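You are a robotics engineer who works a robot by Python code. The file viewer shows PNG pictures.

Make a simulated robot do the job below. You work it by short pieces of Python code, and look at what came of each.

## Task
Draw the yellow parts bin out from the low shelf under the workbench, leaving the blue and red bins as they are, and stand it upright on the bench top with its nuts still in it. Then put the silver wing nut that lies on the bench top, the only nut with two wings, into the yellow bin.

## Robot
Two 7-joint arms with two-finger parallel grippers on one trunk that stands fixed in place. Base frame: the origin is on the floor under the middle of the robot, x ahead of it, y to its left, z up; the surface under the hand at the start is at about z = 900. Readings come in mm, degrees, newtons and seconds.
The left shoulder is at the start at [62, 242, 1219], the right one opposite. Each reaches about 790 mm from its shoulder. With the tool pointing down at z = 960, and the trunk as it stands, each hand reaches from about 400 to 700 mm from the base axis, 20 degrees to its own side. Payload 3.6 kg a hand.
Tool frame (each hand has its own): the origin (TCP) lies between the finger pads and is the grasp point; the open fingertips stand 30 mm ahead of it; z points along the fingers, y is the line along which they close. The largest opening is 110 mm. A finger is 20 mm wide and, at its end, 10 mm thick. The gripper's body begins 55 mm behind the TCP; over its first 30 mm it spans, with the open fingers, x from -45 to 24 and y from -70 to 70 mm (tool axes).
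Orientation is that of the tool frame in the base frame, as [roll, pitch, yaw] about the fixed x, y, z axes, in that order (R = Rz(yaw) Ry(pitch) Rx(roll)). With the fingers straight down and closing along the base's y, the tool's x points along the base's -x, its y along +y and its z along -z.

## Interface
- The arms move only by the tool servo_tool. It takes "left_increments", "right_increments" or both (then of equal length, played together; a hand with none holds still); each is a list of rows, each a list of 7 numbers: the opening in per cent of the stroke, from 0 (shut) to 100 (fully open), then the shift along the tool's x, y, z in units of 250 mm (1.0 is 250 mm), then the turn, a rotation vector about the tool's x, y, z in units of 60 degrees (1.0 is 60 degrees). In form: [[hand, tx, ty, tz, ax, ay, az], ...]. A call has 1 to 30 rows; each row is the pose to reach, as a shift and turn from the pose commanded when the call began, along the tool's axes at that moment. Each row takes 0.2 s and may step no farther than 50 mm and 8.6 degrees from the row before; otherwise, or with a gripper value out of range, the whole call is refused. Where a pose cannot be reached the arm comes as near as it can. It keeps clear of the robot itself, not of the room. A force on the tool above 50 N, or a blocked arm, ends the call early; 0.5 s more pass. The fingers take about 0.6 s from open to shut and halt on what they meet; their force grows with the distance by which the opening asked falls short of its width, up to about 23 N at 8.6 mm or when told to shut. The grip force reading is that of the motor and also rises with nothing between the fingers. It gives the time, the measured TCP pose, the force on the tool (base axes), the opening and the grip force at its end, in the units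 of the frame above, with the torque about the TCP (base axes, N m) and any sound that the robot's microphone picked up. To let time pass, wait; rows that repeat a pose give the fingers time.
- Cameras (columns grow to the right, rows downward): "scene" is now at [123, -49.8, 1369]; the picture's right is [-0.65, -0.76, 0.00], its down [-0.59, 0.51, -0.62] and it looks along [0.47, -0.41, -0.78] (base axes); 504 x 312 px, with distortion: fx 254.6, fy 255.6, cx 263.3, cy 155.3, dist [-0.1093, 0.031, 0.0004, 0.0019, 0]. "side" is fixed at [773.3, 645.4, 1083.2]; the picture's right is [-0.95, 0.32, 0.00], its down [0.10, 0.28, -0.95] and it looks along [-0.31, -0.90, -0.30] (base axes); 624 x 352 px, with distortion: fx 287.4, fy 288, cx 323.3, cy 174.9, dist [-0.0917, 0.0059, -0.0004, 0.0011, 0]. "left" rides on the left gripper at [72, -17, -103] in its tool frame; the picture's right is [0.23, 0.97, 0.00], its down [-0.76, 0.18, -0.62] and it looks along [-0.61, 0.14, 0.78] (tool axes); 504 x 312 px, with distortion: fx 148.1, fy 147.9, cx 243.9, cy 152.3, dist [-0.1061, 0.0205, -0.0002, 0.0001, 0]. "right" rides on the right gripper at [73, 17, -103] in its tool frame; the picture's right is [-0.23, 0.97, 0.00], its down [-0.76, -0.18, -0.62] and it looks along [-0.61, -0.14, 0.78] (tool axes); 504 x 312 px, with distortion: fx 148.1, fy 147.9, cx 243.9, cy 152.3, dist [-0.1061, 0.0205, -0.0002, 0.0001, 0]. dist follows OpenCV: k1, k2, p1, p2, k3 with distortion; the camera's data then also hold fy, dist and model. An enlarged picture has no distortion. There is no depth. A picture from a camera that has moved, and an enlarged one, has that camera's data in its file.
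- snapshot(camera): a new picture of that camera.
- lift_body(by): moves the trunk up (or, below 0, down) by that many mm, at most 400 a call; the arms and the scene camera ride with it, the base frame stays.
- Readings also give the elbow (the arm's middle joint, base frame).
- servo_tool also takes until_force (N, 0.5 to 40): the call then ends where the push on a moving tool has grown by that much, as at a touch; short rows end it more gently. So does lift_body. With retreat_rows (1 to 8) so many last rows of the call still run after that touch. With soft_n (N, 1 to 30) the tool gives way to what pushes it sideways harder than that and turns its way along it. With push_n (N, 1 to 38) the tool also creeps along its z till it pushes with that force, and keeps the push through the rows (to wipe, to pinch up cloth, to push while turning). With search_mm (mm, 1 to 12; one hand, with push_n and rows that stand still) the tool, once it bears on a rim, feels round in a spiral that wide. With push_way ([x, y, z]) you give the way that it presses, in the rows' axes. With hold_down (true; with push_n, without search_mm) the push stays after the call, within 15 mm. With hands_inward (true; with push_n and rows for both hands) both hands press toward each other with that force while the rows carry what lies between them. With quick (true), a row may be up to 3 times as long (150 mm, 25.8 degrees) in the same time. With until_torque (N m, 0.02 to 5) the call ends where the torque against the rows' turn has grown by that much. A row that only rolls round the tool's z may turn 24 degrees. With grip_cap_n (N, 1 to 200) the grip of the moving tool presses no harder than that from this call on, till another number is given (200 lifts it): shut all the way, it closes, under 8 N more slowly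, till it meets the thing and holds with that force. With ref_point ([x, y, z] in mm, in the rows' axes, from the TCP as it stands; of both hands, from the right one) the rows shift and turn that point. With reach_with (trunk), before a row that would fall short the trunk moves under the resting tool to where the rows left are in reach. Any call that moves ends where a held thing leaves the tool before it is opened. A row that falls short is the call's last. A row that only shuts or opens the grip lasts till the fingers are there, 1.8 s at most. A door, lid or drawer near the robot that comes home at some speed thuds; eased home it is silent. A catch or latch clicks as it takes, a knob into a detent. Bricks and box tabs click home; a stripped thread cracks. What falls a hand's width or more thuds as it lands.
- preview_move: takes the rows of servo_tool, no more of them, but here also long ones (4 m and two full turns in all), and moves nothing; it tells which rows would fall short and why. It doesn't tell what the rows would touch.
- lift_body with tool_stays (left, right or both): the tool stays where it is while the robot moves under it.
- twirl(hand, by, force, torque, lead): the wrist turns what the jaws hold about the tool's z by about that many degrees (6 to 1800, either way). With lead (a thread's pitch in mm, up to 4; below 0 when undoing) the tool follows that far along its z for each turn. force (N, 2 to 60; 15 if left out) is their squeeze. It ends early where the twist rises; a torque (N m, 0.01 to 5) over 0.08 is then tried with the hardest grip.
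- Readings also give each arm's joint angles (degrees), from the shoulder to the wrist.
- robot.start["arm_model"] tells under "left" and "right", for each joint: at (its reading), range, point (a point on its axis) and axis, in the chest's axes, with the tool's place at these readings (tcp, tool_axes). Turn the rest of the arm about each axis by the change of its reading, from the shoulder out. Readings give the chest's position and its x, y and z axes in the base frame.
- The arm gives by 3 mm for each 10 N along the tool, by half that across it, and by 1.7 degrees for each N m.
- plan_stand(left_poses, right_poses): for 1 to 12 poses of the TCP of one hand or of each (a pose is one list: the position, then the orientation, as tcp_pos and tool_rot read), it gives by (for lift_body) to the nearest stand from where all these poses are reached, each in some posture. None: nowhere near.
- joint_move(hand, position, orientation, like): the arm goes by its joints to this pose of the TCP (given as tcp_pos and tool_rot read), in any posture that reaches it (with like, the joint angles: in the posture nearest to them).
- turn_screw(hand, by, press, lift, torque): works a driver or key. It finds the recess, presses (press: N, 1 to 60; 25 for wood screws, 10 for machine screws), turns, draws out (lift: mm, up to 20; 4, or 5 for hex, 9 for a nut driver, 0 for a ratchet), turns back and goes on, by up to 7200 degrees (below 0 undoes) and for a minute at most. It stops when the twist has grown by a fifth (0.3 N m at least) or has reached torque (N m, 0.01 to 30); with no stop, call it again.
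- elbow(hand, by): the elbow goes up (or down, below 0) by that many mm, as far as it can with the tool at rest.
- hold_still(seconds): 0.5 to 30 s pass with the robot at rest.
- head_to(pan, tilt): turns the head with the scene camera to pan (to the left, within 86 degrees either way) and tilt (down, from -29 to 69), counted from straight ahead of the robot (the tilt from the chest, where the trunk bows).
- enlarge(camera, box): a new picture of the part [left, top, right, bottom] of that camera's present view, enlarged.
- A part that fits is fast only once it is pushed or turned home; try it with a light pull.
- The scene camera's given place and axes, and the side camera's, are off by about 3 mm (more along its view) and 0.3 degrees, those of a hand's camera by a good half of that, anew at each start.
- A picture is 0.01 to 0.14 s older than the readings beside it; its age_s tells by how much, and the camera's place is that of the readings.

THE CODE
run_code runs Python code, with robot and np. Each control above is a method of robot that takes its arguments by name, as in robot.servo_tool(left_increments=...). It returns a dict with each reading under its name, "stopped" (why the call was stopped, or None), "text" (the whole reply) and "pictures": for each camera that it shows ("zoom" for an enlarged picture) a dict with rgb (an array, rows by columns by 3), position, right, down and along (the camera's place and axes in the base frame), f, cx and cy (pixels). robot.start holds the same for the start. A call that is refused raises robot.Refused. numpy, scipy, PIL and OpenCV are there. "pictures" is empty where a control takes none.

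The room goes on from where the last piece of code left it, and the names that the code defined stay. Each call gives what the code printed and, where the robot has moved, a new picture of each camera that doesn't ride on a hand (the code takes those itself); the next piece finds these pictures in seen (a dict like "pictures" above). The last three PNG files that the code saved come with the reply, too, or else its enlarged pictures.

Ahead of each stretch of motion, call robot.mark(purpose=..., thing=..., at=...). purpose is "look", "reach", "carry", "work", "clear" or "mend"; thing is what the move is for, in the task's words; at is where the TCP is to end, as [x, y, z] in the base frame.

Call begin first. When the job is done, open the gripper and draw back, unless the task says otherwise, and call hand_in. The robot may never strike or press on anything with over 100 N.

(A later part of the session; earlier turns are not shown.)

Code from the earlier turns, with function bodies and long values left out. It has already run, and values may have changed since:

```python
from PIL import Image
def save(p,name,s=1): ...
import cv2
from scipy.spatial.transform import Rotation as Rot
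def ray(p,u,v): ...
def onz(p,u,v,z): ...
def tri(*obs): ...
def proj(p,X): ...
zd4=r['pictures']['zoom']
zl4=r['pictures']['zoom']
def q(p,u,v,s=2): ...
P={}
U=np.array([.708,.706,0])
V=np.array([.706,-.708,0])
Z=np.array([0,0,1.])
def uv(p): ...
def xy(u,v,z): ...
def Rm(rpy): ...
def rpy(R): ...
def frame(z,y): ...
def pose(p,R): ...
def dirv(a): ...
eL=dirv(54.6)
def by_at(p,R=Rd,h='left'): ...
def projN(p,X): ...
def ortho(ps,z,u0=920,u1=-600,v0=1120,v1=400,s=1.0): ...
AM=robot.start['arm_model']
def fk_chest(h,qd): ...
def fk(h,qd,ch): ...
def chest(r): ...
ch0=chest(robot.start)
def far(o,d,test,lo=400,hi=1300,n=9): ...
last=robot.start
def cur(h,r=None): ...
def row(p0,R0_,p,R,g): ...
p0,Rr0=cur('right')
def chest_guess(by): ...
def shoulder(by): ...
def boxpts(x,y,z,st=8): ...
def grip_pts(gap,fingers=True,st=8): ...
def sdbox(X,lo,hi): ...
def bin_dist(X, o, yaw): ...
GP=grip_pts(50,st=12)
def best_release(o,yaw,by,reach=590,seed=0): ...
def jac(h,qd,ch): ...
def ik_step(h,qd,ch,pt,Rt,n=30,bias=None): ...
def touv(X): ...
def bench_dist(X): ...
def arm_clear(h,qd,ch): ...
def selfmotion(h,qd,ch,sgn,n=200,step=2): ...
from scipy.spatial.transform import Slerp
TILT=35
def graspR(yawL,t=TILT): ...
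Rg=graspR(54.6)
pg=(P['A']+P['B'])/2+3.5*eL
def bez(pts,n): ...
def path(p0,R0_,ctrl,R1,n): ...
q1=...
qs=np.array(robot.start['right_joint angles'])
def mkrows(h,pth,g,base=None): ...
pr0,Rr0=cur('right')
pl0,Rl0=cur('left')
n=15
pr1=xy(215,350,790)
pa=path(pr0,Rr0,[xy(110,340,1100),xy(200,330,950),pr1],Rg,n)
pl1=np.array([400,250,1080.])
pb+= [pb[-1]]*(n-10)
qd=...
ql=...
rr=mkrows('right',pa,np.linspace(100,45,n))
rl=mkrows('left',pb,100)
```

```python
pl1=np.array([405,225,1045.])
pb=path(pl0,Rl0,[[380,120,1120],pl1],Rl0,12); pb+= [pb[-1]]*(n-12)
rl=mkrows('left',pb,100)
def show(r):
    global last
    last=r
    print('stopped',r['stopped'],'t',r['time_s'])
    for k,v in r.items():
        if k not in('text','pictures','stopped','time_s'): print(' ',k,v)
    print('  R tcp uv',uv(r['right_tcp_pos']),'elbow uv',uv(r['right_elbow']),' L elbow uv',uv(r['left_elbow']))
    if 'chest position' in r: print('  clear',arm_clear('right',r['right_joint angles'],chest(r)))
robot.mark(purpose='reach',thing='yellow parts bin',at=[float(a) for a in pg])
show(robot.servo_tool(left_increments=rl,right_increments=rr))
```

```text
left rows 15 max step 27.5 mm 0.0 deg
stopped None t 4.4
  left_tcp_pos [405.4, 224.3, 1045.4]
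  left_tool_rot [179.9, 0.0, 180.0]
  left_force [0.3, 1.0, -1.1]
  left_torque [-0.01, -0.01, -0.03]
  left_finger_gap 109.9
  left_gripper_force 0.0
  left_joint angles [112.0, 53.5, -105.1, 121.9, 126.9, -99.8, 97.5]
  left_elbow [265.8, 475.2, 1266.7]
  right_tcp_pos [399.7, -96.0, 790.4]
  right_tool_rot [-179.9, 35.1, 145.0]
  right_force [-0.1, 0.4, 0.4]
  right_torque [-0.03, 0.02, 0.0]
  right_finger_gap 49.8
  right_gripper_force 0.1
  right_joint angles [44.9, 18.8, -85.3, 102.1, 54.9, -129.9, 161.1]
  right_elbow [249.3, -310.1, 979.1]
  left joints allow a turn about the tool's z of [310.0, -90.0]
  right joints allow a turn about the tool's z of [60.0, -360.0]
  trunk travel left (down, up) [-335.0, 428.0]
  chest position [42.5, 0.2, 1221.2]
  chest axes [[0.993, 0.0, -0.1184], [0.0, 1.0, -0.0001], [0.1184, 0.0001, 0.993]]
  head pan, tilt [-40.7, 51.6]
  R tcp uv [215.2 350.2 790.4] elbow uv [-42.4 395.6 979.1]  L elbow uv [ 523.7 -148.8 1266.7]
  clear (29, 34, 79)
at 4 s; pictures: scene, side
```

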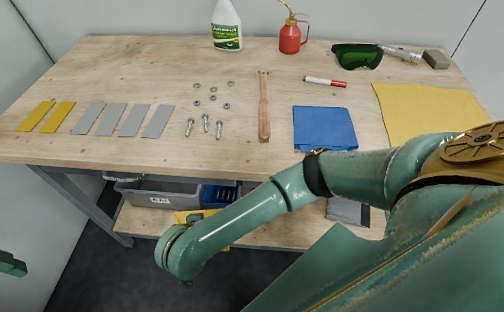

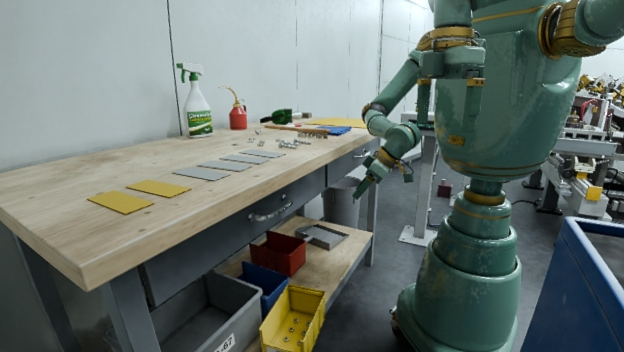

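```python
S1=seen['scene']
zz1=[robot.enlarge(camera='scene',box=b)['pictures']['zoom'] for b in ([60,40,220,140],[160,40,320,140])]
Image.fromarray(ortho([S1]+zz1,899,u0=700,u1=-150,v0=1050,v1=420,s=1.6)).save('a.png')
ch=chest(last); qn=np.array(last['right_joint angles']); pr,Rr=cur('right')
sm=selfmotion('right',qn,ch,-1)
for qq in sm[:70:6]: print(qq.round(),uv(fk('right',qq,ch)[2][3]),fk('right',qq,ch)[2][3],arm_clear('right',qq,ch))
def sim(q1,pth,ch,pr=True,every=2):
    for i,(p,R) in enumerate(pth):
        q1,e=ik_step('right',q1,ch,p,R)
        if pr and (i%every==0 or i==len(pth)-1): print('   ',uv(p),q1.round(),'el',uv(fk('right',q1,ch)[2][3]),arm_clear('right',q1,ch),'e%.3f'%e)
    return q1
for idx in (30,42):
    q1=sm[idx]; print('idx',idx,uv(fk('right',q1,ch)[2][3]))
    for by in np.linspace(0,-250,6):
        c=chest_guess(by); q1,e=ik_step('right',q1,c,pr+Z*by,Rg); print(by,q1.round(),uv(fk('right',q1,c)[2][3]),arm_clear('right',q1,c))
    q1=sim(q1,path(pr-250*Z,Rg,[pg-Rg[:,2]*120,pg],Rg,8),c)
    print(' out'); q1=sim(q1,path(pg,Rg,[pg+Z*30,xy(240,340,380),xy(230,330,600)],Rg,10),c)
```

```text
[  44.   19.  -84.  102.   54. -130.  160.] [-46.  397.6 977.9] [ 248.2 -314.1  977.9] (28, 33, 79)
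[  38.   18.  -77.  102.   49. -131.  154.] [-58.6 379.  961.2] [ 226.2 -309.8  961.2] (25, 30, 79)
[  33.   16.  -71.  102.   43. -131.  148.] [-69.  358.8 947. ] [ 204.6 -302.8  947. ] (32, 37, 79)
[  28.   14.  -65.  102.   37. -129.  142.] [-77.2 337.5 935.1] [ 183.6 -293.5  935.1] (46, 51, 79)
[  23.   12.  -60.  102.   30. -127.  135.] [-83.5 315.3 925.5] [ 163.5 -282.3  925.5] (65, 70, 79)
[  19.    9.  -55.  102.   24. -125.  129.] [-87.9 292.4 918.1] [ 144.3 -269.2  918.1] (87, 92, 79)
[  15.    6.  -50.  102.   17. -122.  122.] [-90.6 269.  912.6] [ 125.8 -254.5  912.6] (109, 114, 79)
[  12.    3.  -45.  102.   11. -118.  115.] [-91.5 245.2 909.2] [ 108.3 -238.2  909.2] (133, 138, 79)
[   8.   -0.  -41.  102.    4. -114.  109.] [-90.6 220.9 907.9] [  91.9 -220.5  907.9] (157, 147, 79)
[   5.   -4.  -37.  102.   -2. -110.  102.] [-87.9 196.6 908.7] [  76.5 -201.3  908.7] (182, 147, 79)
[   2.   -8.  -32.  102.   -8. -105.   95.] [-83.4 172.2 911.6] [  62.6 -180.9  911.6] (205, 147, 79)
[  -0.  -13.  -28.  102.  -14. -100.   89.] [-77.  148.3 916.9] [  50.2 -159.4  916.9] (227, 147, 79)
idx 30 [-87.9 292.4 918.1]
0.0 [  19.    9.  -54.  102.   24. -125.  129.] [-86.9 292.8 918.2] (86, 91, 77)
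-50.0 [  19.   10.  -54.  105.   22. -126.  129.] [-85.9 295.3 863.2] (83, 88, 89)
-100.0 [  19.   10.  -55.  108.   21. -128.  130.] [-84.9 297.8 809.1] (86, 93, 117)
-150.0 [  19.   10.  -55.  110.   19. -129.  131.] [-84.  300.2 756. ] (91, 99, 139)
-200.0 [  20.   10.  -56.  112.   17. -130.  131.] [-83.1 302.9 703.7] (92, 111, 156)
-250.0 [  20.   11.  -57.  115.   15. -131.  132.] [-82.  306.6 652.1] (86, 136, 184)
    [217.5 367.8 525.9] [  22.   13.  -56.  113.   16. -127.  132.] el [-81.7 324.7 653.9] (79, 122, 178) e0.000
    [224.7 420.9 478.7] [  30.   19.  -58.  102.   17. -112.  130.] el [-75.4 373.1 663.8] (52, 84, 167) e0.000
    [233.1 479.5 418.7] [ 38.  21. -62.  85.  15. -93. 127.] el [-53.8 408.4 676.2] (32, 53, 155) e0.000
    [240.1 524.5 363.6] [ 45.  17. -67.  63.  12. -74. 124.] el [-16.8 417.6 683.3] (33, 41, 175) e0.000
    [242.4 537.8 345. ] [ 47.  14. -68.  54.  10. -67. 123.] el [  1.7 415.2 685.5] (34, 42, 188) e0.000
 out
    [242.1 521.9 359.6] [ 45.  16. -67.  62.  11. -73. 125.] el [-12.5 414.8 682.7] (34, 44, 180) e0.000
    [240.6 459.8 388.3] [ 39.  16. -65.  76.  11. -88. 129.] el [-34.8 392.9 670.8] (47, 69, 190) e0.000
    [237.8 391.7 439. ] [  31.   14.  -63.   91.   12. -106.  133.] el [-53.5 356.4 658.8] (65, 102, 214) e0.000
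    [234.1 347.1 511.1] [  23.    9.  -59.  107.   13. -125.  133.] el [-63.8 313.3 651.7] (84, 134, 203) e0.000
    [231.  331.6 577.5] [  19.    4.  -56.  118.   14. -139.  130.] el [-60.2 274.3 650.4] (96, 166, 179) e0.000
    [229.9 329.9 600. ] [  17.    1.  -55.  121.   14. -144.  129.] el [-55.6 260.8 651.1] (99, 177, 170) e0.000
idx 42 [-91.5 245.2 909.2]
0.0 [  12.    3.  -45.  102.   11. -118.  115.] [-90.3 245.5 909.3] (133, 138, 77)
-50.0 [  12.    3.  -45.  105.    9. -119.  116.] [-89.8 247.9 856.1] (130, 135, 89)
-100.0 [  12.    4.  -46.  108.    8. -120.  116.] [-89.4 250.4 803.9] (129, 139, 117)
-150.0 [  12.    4.  -47.  110.    6. -120.  117.] [-89.1 253.1 752.6] (124, 145, 139)
-200.0 [  12.    4.  -48.  112.    4. -121.  117.] [-88.9 256.1 702.1] (115, 154, 156)
-250.0 [  13.    5.  -49.  115.    2. -121.  118.] [-88.8 260.5 652.7] (99, 173, 184)
    [217.5 367.8 525.9] [  15.    7.  -48.  113.    3. -118.  118.] el [-88.3 276.8 651.8] (96, 159, 178) e0.000
    [224.7 420.9 478.7] [  22.   12.  -47.  102.    6. -106.  117.] el [-82.3 324.2 653.9] (79, 122, 167) e0.000
    [233.1 479.5 418.7] [ 30.  15. -49.  85.   6. -89. 116.] el [-61.2 367.6 661.7] (59, 91, 155) e0.000
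    [240.1 524.5 363.6] [ 39.  14. -53.  63.   3. -72. 115.] el [-23.4 389.2 670.6] (48, 72, 175) e0.000
    [242.4 537.8 345. ] [ 42.  12. -55.  54.   1. -65. 115.] el [ -4.3 392.2 674.5] (46, 68, 188) e0.000
 out
    [242.1 521.9 359.6] [ 39.  13. -54.  62.   3. -71. 116.] el [-19.2 387.3 670.4] (49, 74, 180) e0.000
    [240.6 459.8 388.3] [ 31.  12. -52.  76.   2. -85. 119.] el [-43.3 356.8 659.3] (65, 105, 190) e0.000
    [237.8 391.7 439. ] [  23.    9.  -51.   91.    1. -100.  121.] el [-63.  312.6 651.6] (84, 135, 214) e0.000
    [234.1 347.1 511.1] [  16.    4.  -50.  107.    0. -116.  120.] el [-72. 267. 651.] (98, 169, 203) e0.000
    [231.  331.6 577.5] [  12.   -2.  -50.  118.    0. -128.  116.] el [-65.9 232.1 654.6] (103, 191, 179) e0.000
    [229.9 329.9 600. ] [  11.   -4.  -50.  121.    0. -132.  114.] el [-60.4 221.2 656.5] (104, 182, 170) e0.000
at 4 s; pictures: a.png
```

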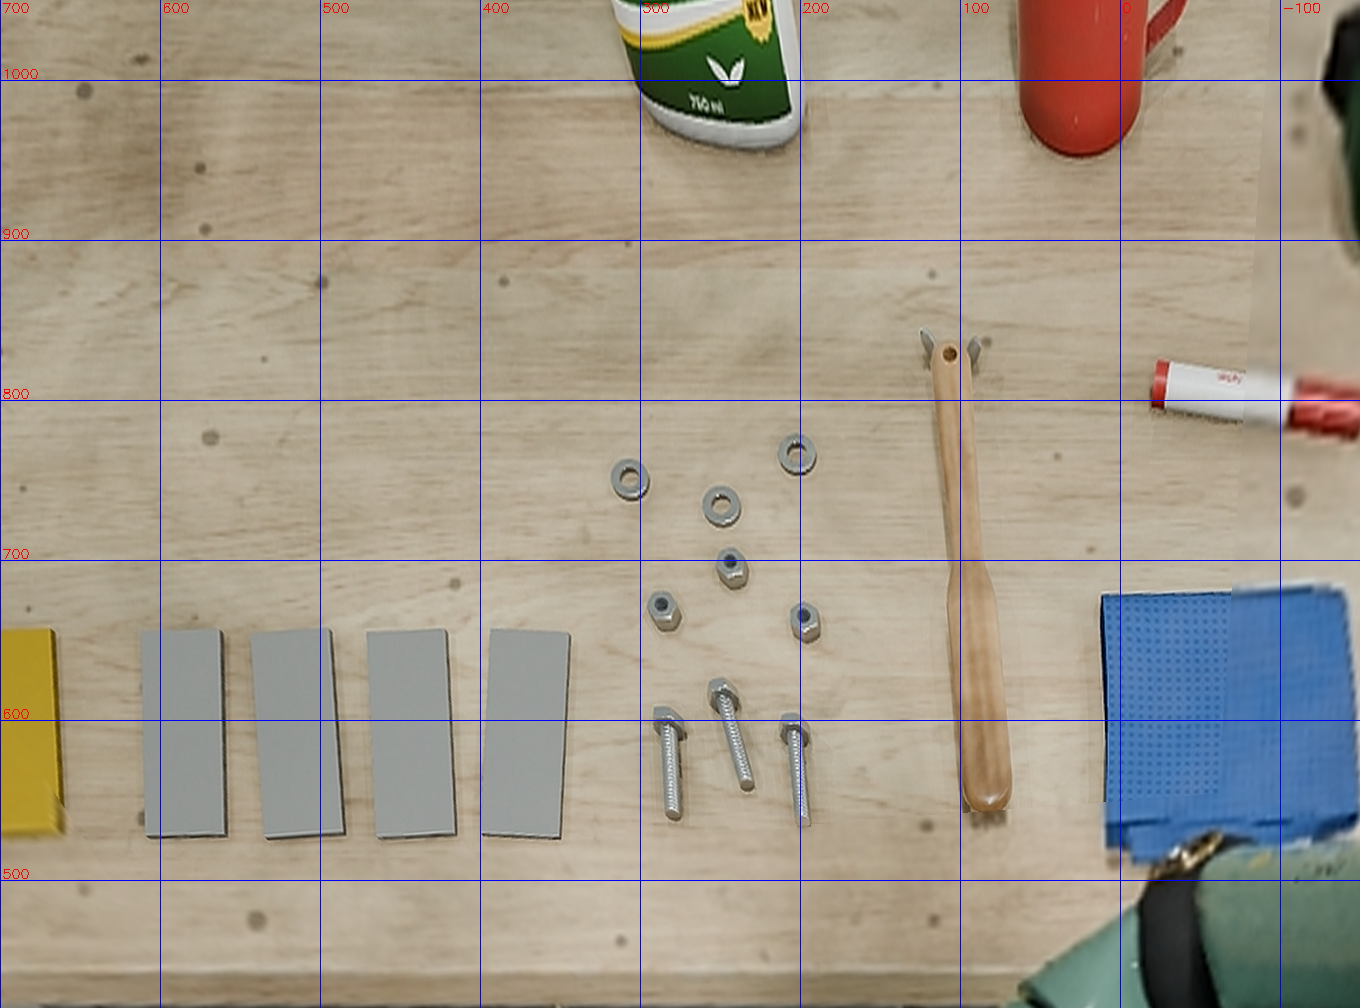

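```python
show(robot.elbow(hand='right',by=-67))
if uv(last['right_elbow'])[1]<305:
    show(robot.lift_body(by=-130))
```

```text
stopped None t 5.6
  left_tcp_pos [405.2, 224.5, 1045.3]
  left_tool_rot [179.9, -0.1, 180.0]
  left_force [0.4, -0.5, 0.1]
  left_torque [0.01, -0.04, -0.02]
  left_finger_gap 109.9
  left_gripper_force 0.0
  left_joint angles [112.0, 53.5, -105.1, 121.9, 126.9, -99.8, 97.5]
  left_elbow [265.8, 475.2, 1266.7]
  right_tcp_pos [399.5, -96.3, 790.3]
  right_tool_rot [-179.7, 34.7, 145.1]
  right_force [0.7, 0.2, 0.1]
  right_torque [-0.03, -0.02, -0.02]
  right_finger_gap 49.8
  right_gripper_force 0.0
  right_joint angles [19.2, 9.5, -54.4, 101.9, 24.3, -125.0, 128.7]
  right_elbow [146.1, -270.4, 918.1]
  trunk travel left (down, up) [-335.0, 428.0]
  chest position [42.3, 0.4, 1221.3]
  chest axes [[0.993, 0.0, -0.1182], [0.0, 1.0, -0.0003], [0.1182, 0.0003, 0.993]]
  head pan, tilt [-40.7, 51.6]
  R tcp uv [214.9 350.2 790.3] elbow uv [-87.5 294.6 918.1]  L elbow uv [ 523.7 -148.8 1266.7]
  clear (86, 91, 77)
stopped None t 7.8
  left_tcp_pos [404.0, 223.8, 915.4]
  left_tool_rot [179.9, -0.1, -179.9]
  left_force [0.5, -1.1, 0.0]
  left_torque [-0.02, -0.03, -0.03]
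  left_finger_gap 109.9
  left_gripper_force 0.0
  left_joint angles [118.5, 57.9, -102.1, 132.0, 127.7, -102.6, 105.1]
  left_elbow [291.0, 490.5, 1128.0]
  right_tcp_pos [397.7, -95.4, 661.7]
  right_tool_rot [-179.9, 34.8, 144.6]
  right_force [1.2, 0.4, 0.6]
  right_torque [-0.02, 0.02, -0.03]
  right_finger_gap 49.8
  right_gripper_force 0.0
  right_joint angles [19.0, 9.7, -55.0, 109.0, 20.2, -128.9, 130.6]
  right_elbow [148.4, -271.4, 776.3]
  trunk travel left (down, up) [-205.0, 558.0]
  chest position [88.9, -0.8, 1092.9]
  chest axes [[0.9694, 0.0, -0.2454], [0.0, 1.0, 0.0], [0.2454, 0.0001, 0.9694]]
  head pan, tilt [-40.7, 51.6]
  R tcp uv [214.2 348.3 661.7] elbow uv [-86.5 296.9 776.3]  L elbow uv [ 552.3 -141.8 1128. ]
  clear (90, 99, 133)
at 8 s; pictures: scene, side
```

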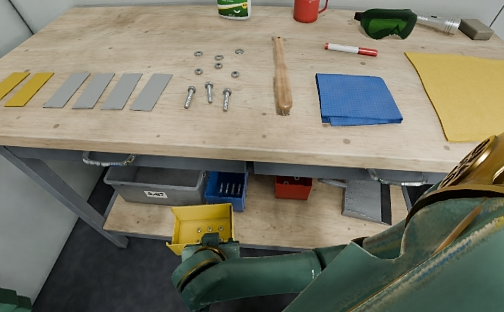

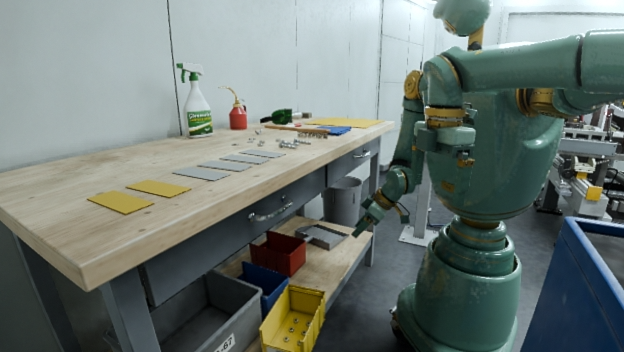

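```python
S2=seen['scene']
zs_nut2=robot.enlarge(camera='scene',box=[250,20,310,60])['pictures']['zoom']
show(robot.lift_body(by=-120))
R1=robot.snapshot(camera='right')['pictures']['right']; save(R1,'a.png',2)
save(zs_nut2,'b.png',1.5)
```

```text
stopped None t 9.8
  left_tcp_pos [403.7, 225.7, 794.6]
  left_tool_rot [179.8, -0.1, -179.9]
  left_force [0.5, 0.3, -1.2]
  left_torque [0.05, 0.03, 0.02]
  left_finger_gap 109.9
  left_gripper_force 0.1
  left_joint angles [125.9, 62.0, -98.2, 143.4, 129.1, -105.4, 114.2]
  left_elbow [328.8, 503.8, 998.1]
  right_tcp_pos [395.5, -94.6, 541.6]
  right_tool_rot [179.7, 35.1, 144.4]
  right_force [-0.2, 0.6, -0.6]
  right_torque [-0.04, -0.02, 0.01]
  right_finger_gap 49.8
  right_gripper_force 0.1
  right_joint angles [19.9, 10.8, -57.3, 115.6, 14.4, -131.1, 132.6]
  right_elbow [157.7, -277.8, 656.1]
  trunk travel left (down, up) [-85.0, 678.0]
  chest position [142.5, -0.8, 971.7]
  chest axes [[0.9175, 0.0, -0.3978], [0.0, 1.0, -0.0002], [0.3978, 0.0002, 0.9175]]
  head pan, tilt [-40.7, 51.6]
  R tcp uv [213.2 346.2 541.6] elbow uv [-84.5 308.  656.1]  L elbow uv [ 588.5 -124.6  998.1]
  clear (85, 135, 185)
at 10 s; pictures: scene, side, a.png, b.png
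```

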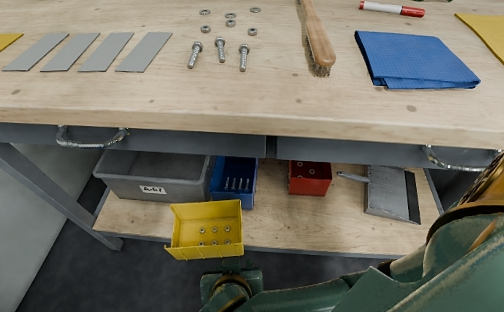

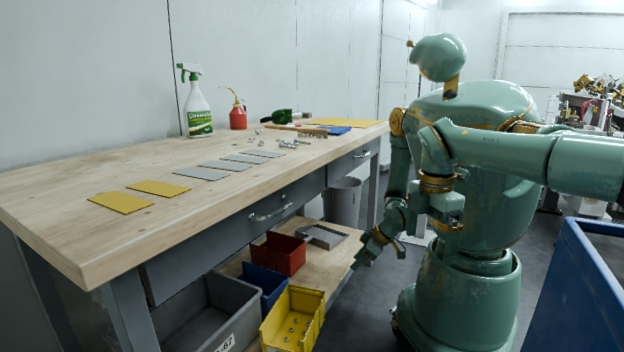

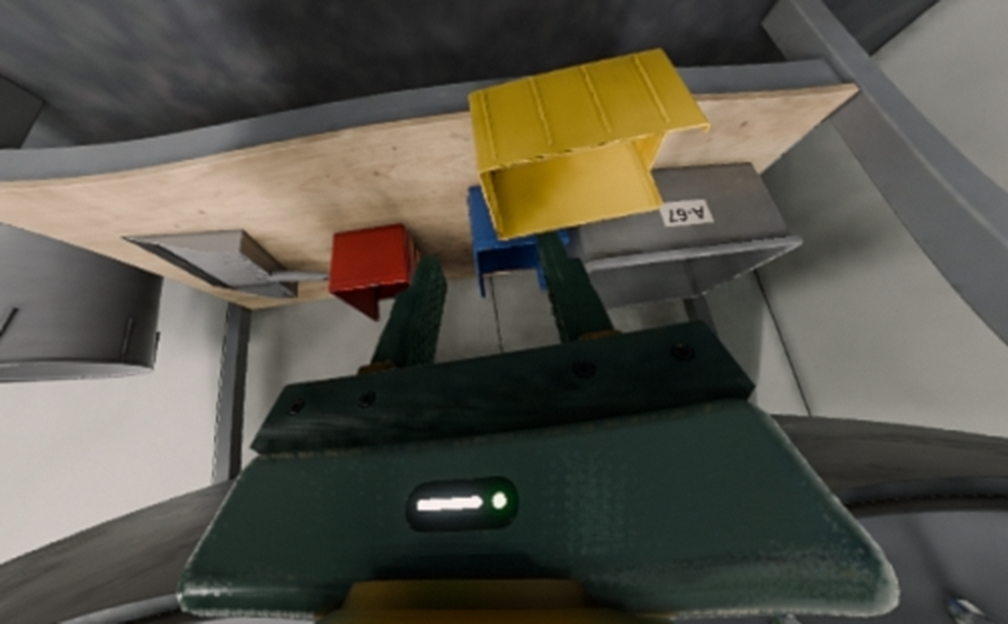

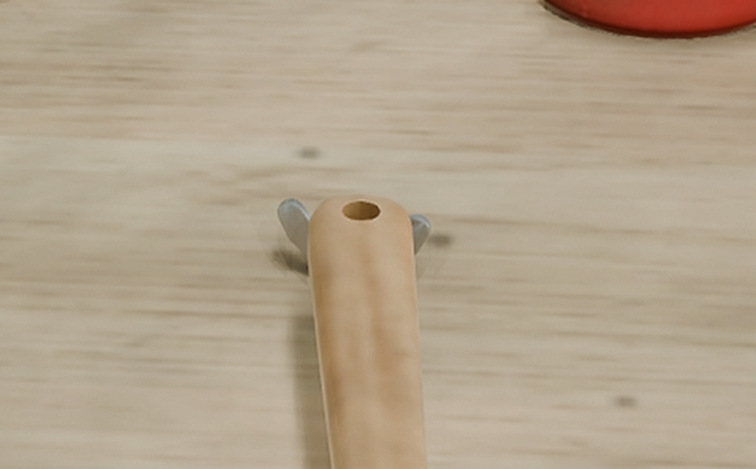

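```python
def overlay(p,pts,name,s=2,lines=()):
    im=cv2.resize(p['rgb'],None,fx=s,fy=s,interpolation=cv2.INTER_CUBIC)
    f=lambda X:tuple(int(round(a)) for a in (proj(p,X)+.5)*s-.5)
    for k,X in pts.items():
        c=f(X); cv2.drawMarker(im,c,(255,0,255),cv2.MARKER_CROSS,10,1); cv2.putText(im,k,(c[0]+5,c[1]-5),0,.45,(255,0,255),1)
    for a,b in lines: cv2.line(im,f(a),f(b),(0,255,255),1)
    Image.fromarray(im).save(name)
zr1=robot.enlarge(camera='right',box=[215,15,370,130])['pictures']['zoom']
overlay(zr1,{k:P[k] for k in ('A','B','C','D','Bbot')},'a.png')
zs5=robot.enlarge(camera='scene',box=[155,190,265,265])['pictures']['zoom']
overlay(zs5,{k:P[k] for k in ('A','B','C','D','Bbot')},'b.png')
```

```text
at 10 s; pictures: a.png, b.png
```

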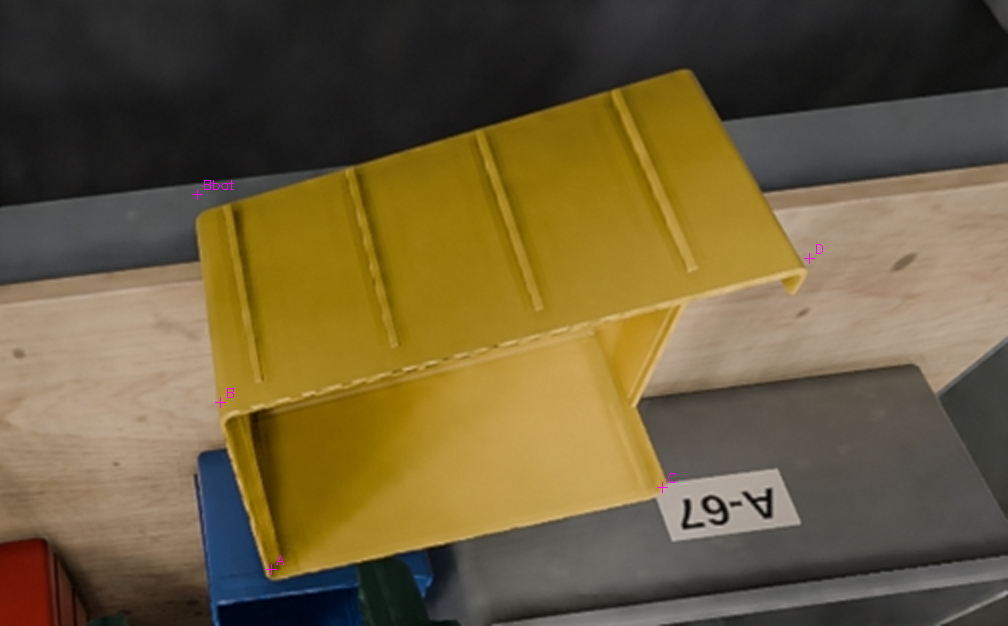

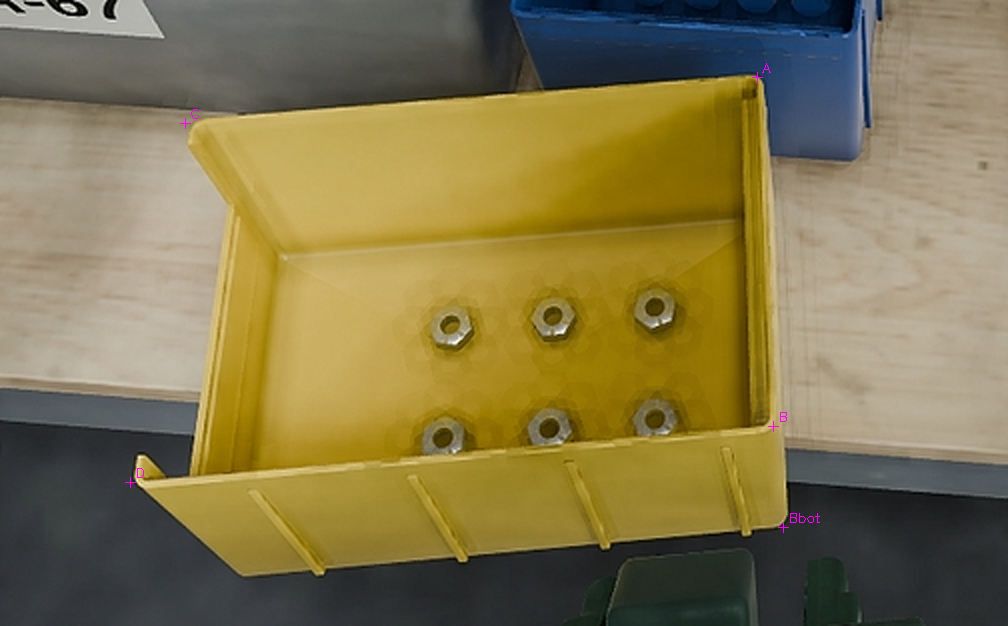

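```python
new={'A':((268,579),(763,77)),'B':((222,414),(777,424)),'C':((668,494),(189,126)),'D':((807,271),(134,480))}
P2={}
for k,(a,b) in new.items():
    o=pts_old=None
    x,e=tri(q(zr1,*a),q(zs5,*b)); 
    old={'A':((768,89),(626,78),(324,313)),'B':((773,432),(933,143),(470,150)),'C':((214,137),(367,478),(590,559)),'D':((164,478),(746,585),(733,432))}[k]
    x2,e2=tri(q(zr1,*a),q(zr1,*a),q(zs5,*b),q(zd4,*old[1]),q(zl4,*old[2])); P2[k]=x2
    print(k,x,e,x2,e2)
print('bot',tri(q(zr1,197,214),q(zs5,787,526)),tri(q(zr1,692,68),q(zs5,241,576)))
ch=chest(last); qn=np.array(last['right_joint angles']); pr,Rr=cur('right')
```

```text
A [ 602.8 -253.6  375.4] [0.2, 0.2] [ 607.1 -254.9  370.5] [2.8, 2.8, 2.0, 4.9, 2.7]
B [ 488.5 -170.7  371.7] [1.2, 1.2] [ 490.8 -171.   368.1] [1.6, 1.6, 2.3, 4.0, 2.0]
C [734.1 -63.7 378.1] [1.5, 1.5] [741.7 -63.3 372.8] [1.6, 1.6, 4.2, 2.0, 1.0]
D [621.6  16.3 374.2] [0.1, 0.1] [625.7  18.  369.5] [2.1, 2.1, 1.9, 4.6, 1.8]
bot (array([ 488.9, -167.3,  257.5]), [0.9, 0.9]) (array([616.3,  11.9, 258.7]), [0.2, 0.2])
at 10 s; pictures: none, as the robot has not moved
```

```python
yawL=np.mean([np.degrees(np.arctan2(*(P2[b]-P2[a])[[1,0]])) for a,b in ('AC','BD')]); print(yawL)
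eL=dirv(yawL); eW=dirv(yawL+90); Rg=graspR(yawL)
pg=(P2['A']+P2['B'])/2+3*eL+2*eW; pg[2]=350; print(pg,uv(pg))
ppre=pg-Rg[:,2]*85
pth=path(pr,Rr,[ppre-Rg[:,2]*60,ppre],Rg,6)
sim(qn,pth+path(ppre,Rg,[pg],Rg,4),ch)
rr=mkrows('right',pth,45)
pv=robot.preview_move(right_increments=rr+[row(pr,Rr,pg,Rg,45)])['text']; print(pv)
if pv.startswith('every'):
    show(robot.servo_tool(right_increments=rr))
    zr2=robot.enlarge(camera='right',box=[130,0,400,170])['pictures']['zoom']
    overlay(zr2,{**P2,'g':pg},'a.png')
    zd7=robot.enlarge(camera='side',box=[245,225,385,335])['pictures']['zoom']
    overlay(zd7,{**P2,'tcp':cur('right')[0]},'b.png')
```

```text
54.691222150286066
[ 549.  -209.3  350. ] [240.9 535.8 350. ]
    [215.6 364.8 528.8] [  22.   13.  -57.  113.   16. -127.  132.] el [-83.5 323.9 654.4] (78, 122, 179) e0.000
    [223.  421.8 486.1] [  30.   19.  -57.  104.   18. -114.  130.] el [-78.  374.4 664.6] (50, 82, 162) e0.000
    [230.4 473.8 437.4] [ 37.  21. -61.  90.  17. -98. 127.] el [-62.4 408.  676.1] (29, 53, 147) e0.000
    [234.3 497.5 405.5] [ 40.  21. -63.  80.  15. -88. 126.] el [-46.8 416.5 680. ] (28, 44, 152) e0.000
    [239.3 526.1 364.1] [ 45.  17. -67.  64.  12. -74. 124.] el [-17.8 419.2 683.9] (31, 40, 174) e0.000
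    [240.9 535.8 350. ] [ 47.  15. -68.  57.  10. -69. 124.] el [ -4.4 417.6 685.3] (32, 40, 184) e0.000
right rows 6 max step 38.5 mm 0.1 deg
every row is in reach
stopped None t 11.6
  left_tcp_pos [404.5, 224.8, 794.1]
  left_tool_rot [179.8, 0.0, 180.0]
  left_force [0.1, -0.2, 0.6]
  left_torque [0.02, -0.01, 0.0]
  left_finger_gap 109.9
  left_gripper_force 0.1
  left_joint angles [126.1, 62.1, -98.1, 143.6, 129.2, -105.5, 114.3]
  left_elbow [329.0, 505.6, 997.0]
  right_tcp_pos [510.3, -181.1, 417.5]
  right_tool_rot [179.8, 35.1, 144.5]
  right_force [0.2, 0.4, 0.4]
  right_torque [0.0, -0.02, -0.02]
  right_finger_gap 49.8
  right_gripper_force 0.0
  right_joint angles [38.3, 21.0, -61.0, 84.4, 15.0, -91.6, 125.8]
  right_elbow [252.2, -330.3, 674.5]
  right joints allow a turn about the tool's z of [90.0, -350.0]
  trunk travel left (down, up) [-85.0, 678.0]
  chest position [144.8, 0.7, 970.9]
  chest axes [[0.9167, 0.0, -0.3997], [0.0, 1.0, -0.0001], [0.3997, 0.0, 0.9167]]
  head pan, tilt [-40.7, 51.6]
  R tcp uv [233.4 488.5 417.5] elbow uv [-54.6 411.9 674.5]  L elbow uv [ 589.9 -125.7  997. ]
  clear (30, 50, 148)
at 12 s; pictures: scene, side, a.png, b.png
```

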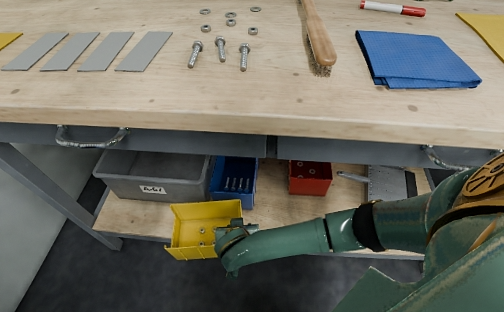

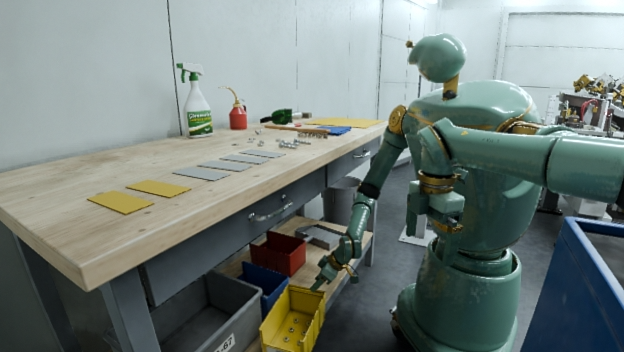

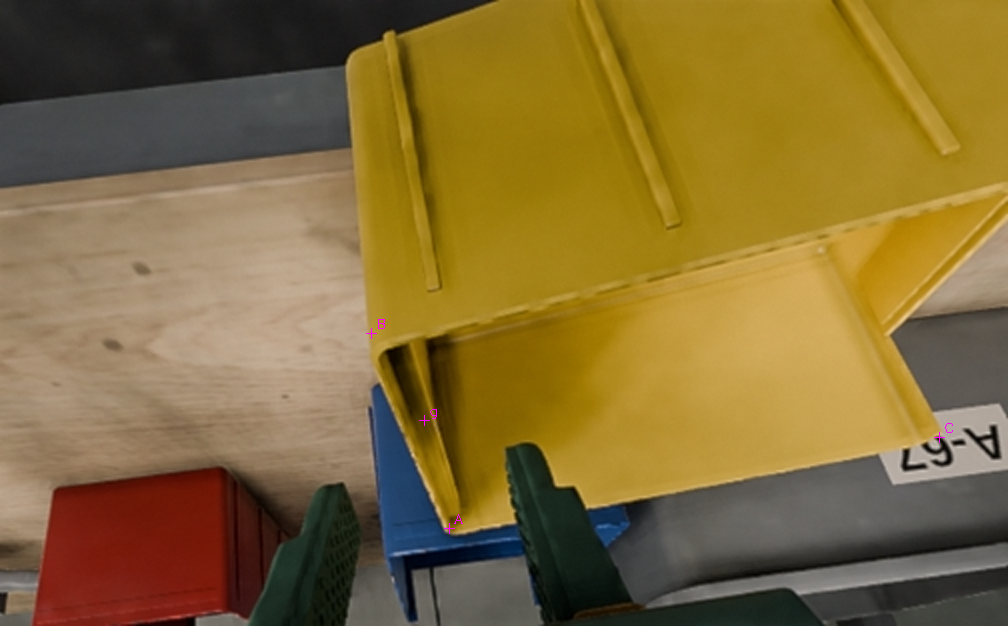

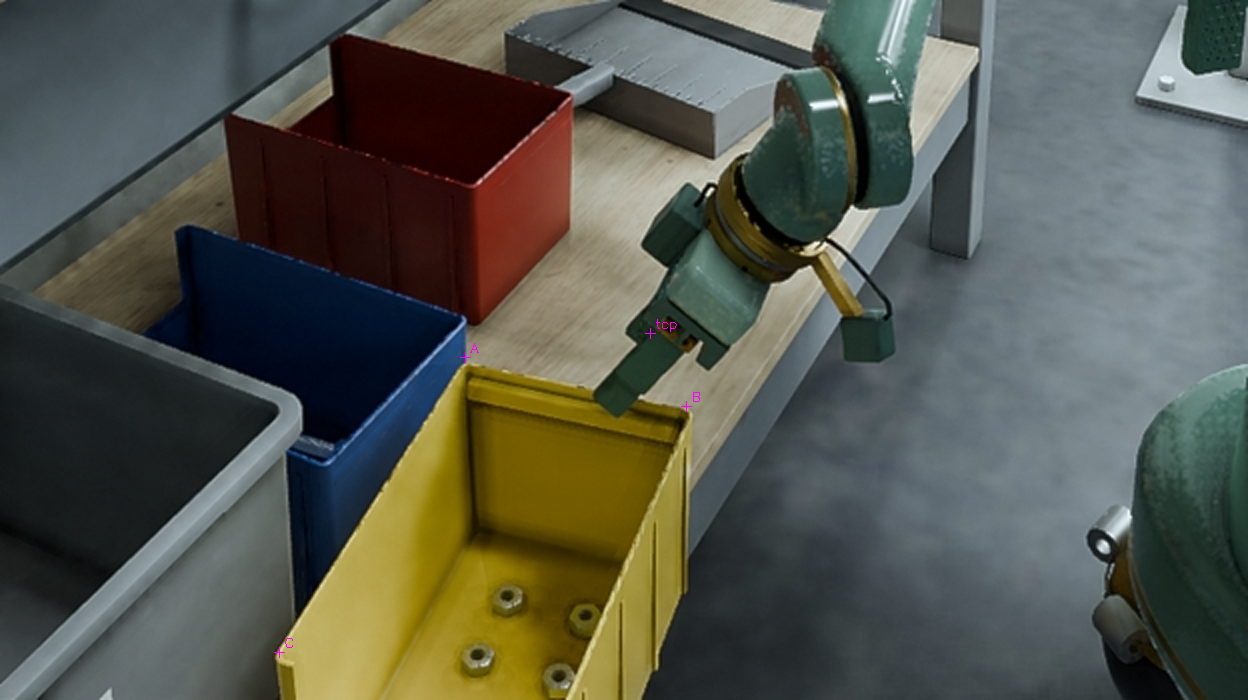

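```python
Bn=tri(q(zr1,222,414),q(zr2,373,352),q(zs5,777,424),q(zd4,933,143)); An=tri(q(zr1,268,579),q(zr2,450,535),q(zs5,763,77),q(zd4,626,78))
print(Bn,An)
print(tri(q(zr1,222,414),q(zr2,373,352)),tri(q(zr1,268,579),q(zr2,450,535)))
for z in (366,370,373): print(z,onz(*q(zr2,373,352),z),onz(*q(zr2,450,535),z))
print('rib top',tri(q(zr1,260,381),q(zr2,434,290),q(zs5,727,448)),'rib bot',tri(q(zr1,226,205),q(zr2,390,32),q(zs5,747,534)))
```

```text
(array([ 490.2, -170.9,  369.4]), [1.0, 3.9, 2.1, 4.6]) (array([ 606.2, -254.2,  371.5]), [2.5, 3.1, 1.7, 5.3])
(array([ 489.1, -169.7,  374.1]), [1.4, 1.4]) (array([ 602.2, -251.8,  376.4]), [0.8, 0.8])
366 [ 496.8 -177.9  366. ] [ 624.7 -270.   366. ]
370 [ 493.8 -174.6  370. ] [ 616.3 -262.8  370. ]
373 [ 491.5 -172.1  373. ] [ 610.  -257.4  373. ]
rib top (array([ 495.2, -152.5,  366. ]), [1.1, 1.0, 1.1]) rib bot (array([ 496. , -153.2,  262. ]), [0.7, 1.6, 1.0])
at 12 s; pictures: none, as the robot has not moved
```

```python
pg=np.array([547.5,-208.0,354.0]); print(uv(pg))
pr,Rr=cur('right')
pth=path(pr,Rr,[pg],Rg,5)
rr=mkrows('right',pth+[pth[-1]]*2,[45,42,38,34,30,30,0])
show(robot.servo_tool(right_increments=rr))
zr3=robot.enlarge(camera='right',box=[130,0,400,170])['pictures']['zoom']; save(zr3,'a.png',2)
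zd8=robot.enlarge(camera='side',box=[245,235,385,345])['pictures']['zoom']; save(zd8,'b.png',2)
```

```text
[240.8 533.8 354. ]
right rows 7 max step 19.4 mm 0.1 deg
stopped None t 13.6
  left_tcp_pos [404.6, 224.8, 793.9]
  left_tool_rot [179.8, -0.1, -179.9]
  left_force [0.4, -1.5, -0.5]
  left_mean force [-0.04, -0.02, 0.21]
  left_torque [0.02, -0.02, 0.03]
  left_finger_gap 109.9
  left_gripper_force 0.2
  left_joint angles [126.0, 62.1, -98.2, 143.6, 129.1, -105.5, 114.3]
  left_elbow [329.0, 505.6, 997.0]
  right_tcp_pos [549.4, -209.2, 354.2]
  right_tool_rot [179.4, 34.8, 144.4]
  right_force [0.9, -0.1, 0.1]
  right_mean force [0.38, -0.21, 0.03]
  right_torque [0.53, -0.41, -0.03]
  right_finger_gap 3.2
  right_gripper_force 23.3
  right_joint angles [45.6, 16.5, -66.5, 59.6, 10.0, -69.8, 123.1]
  right_elbow [288.3, -303.3, 683.9]
  right joints allow a turn about the tool's z of [90.0, -330.0]
  trunk travel left (down, up) [-85.0, 678.0]
  chest position [144.8, 0.7, 971.0]
  chest axes [[0.9167, 0.0001, -0.3995], [-0.0001, 1.0, 0.0], [0.3995, 0.0, 0.9167]]
  head pan, tilt [-40.7, 51.6]
  R tcp uv [241.3 536.  354.2] elbow uv [-10.  418.3 683.9]  L elbow uv [ 589.9 -125.7  997. ]
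  clear (31, 40, 179)
at 14 s; pictures: scene, side, a.png, b.png
```

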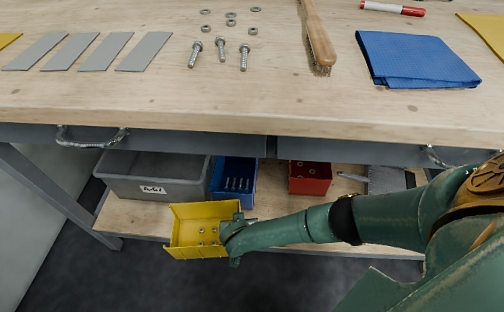

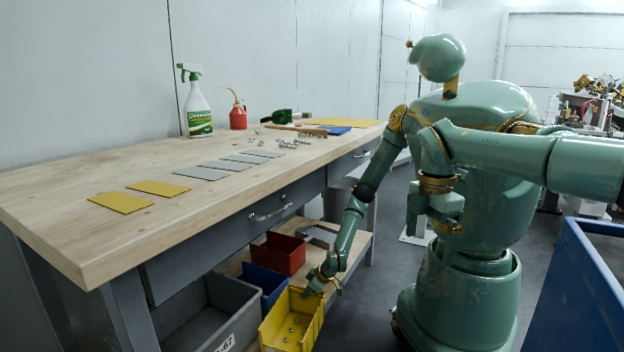

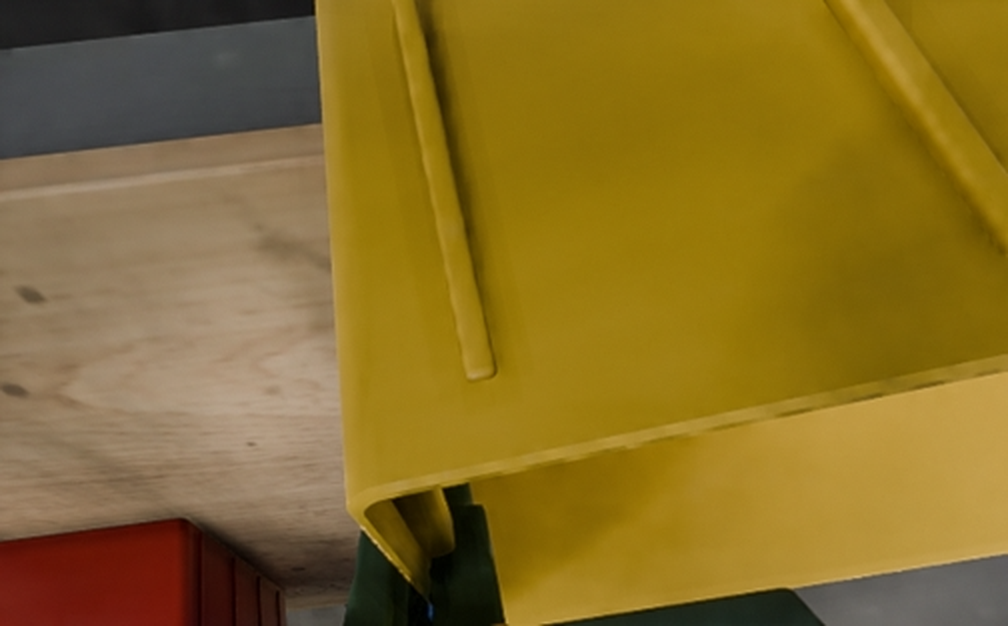

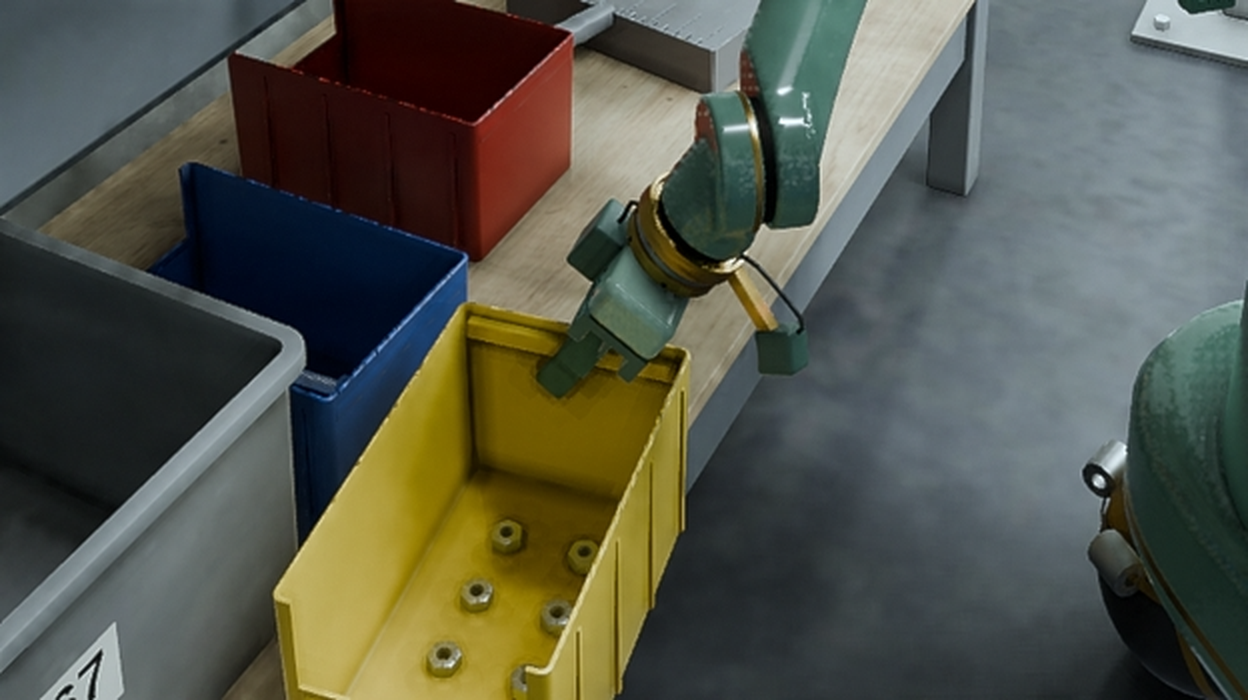

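```python
robot.mark(purpose='carry',thing='yellow parts bin',at=[float(a) for a in xy(332,745,1000)])
cmd=(pg.copy(),Rg.copy())
p1=pg+Z*25+eW*4
pth=path(pg,Rg,[p1],Rg,4)
rr=mkrows('right',pth,0,base=cmd)
show(robot.servo_tool(right_increments=rr)); cmd=pth[-1]
zr4=robot.enlarge(camera='right',box=[130,0,400,170])['pictures']['zoom']; save(zr4,'a.png',2)
zd9=robot.enlarge(camera='side',box=[245,235,385,345])['pictures']['zoom']; save(zd9,'b.png',2)
zs6=robot.enlarge(camera='scene',box=[155,190,265,265])['pictures']['zoom']; save(zs6,'c.png',2)
```

```text
right rows 4 max step 7.5 mm 0.0 deg
stopped None t 14.9
  left_tcp_pos [404.9, 224.8, 793.8]
  left_tool_rot [179.8, -0.1, -179.9]
  left_force [0.3, 0.2, -0.2]
  left_torque [-0.02, 0.0, 0.02]
  left_finger_gap 109.9
  left_gripper_force 0.0
  left_joint angles [126.0, 62.1, -98.1, 143.6, 129.2, -105.5, 114.3]
  left_elbow [329.0, 505.6, 997.0]
  right_tcp_pos [544.3, -208.0, 380.1]
  right_tool_rot [-178.5, 34.7, 145.6]
  right_force [0.3, 0.0, -3.9]
  right_torque [-0.34, 0.28, 0.0]
  right_finger_gap 2.9
  right_gripper_force 22.7
  right_joint angles [43.9, 18.8, -63.4, 68.6, 13.5, -78.7, 121.6]
  right_elbow [279.3, -317.9, 681.6]
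  right joints allow a turn about the tool's z of [90.0, -340.0]
  trunk travel left (down, up) [-85.0, 678.0]
  chest position [145.1, 0.7, 970.9]
  chest axes [[0.9165, 0.0, -0.3999], [0.0, 1.0, 0.0], [0.3999, 0.0, 0.9165]]
  head pan, tilt [-40.7, 51.6]
  R tcp uv [238.5 531.5 380.1] elbow uv [-26.7 422.3 681.6]  L elbow uv [ 589.9 -125.7  997. ]
  clear (30, 37, 157)
at 15 s; pictures: scene, side, a.png, b.png, c.png
```

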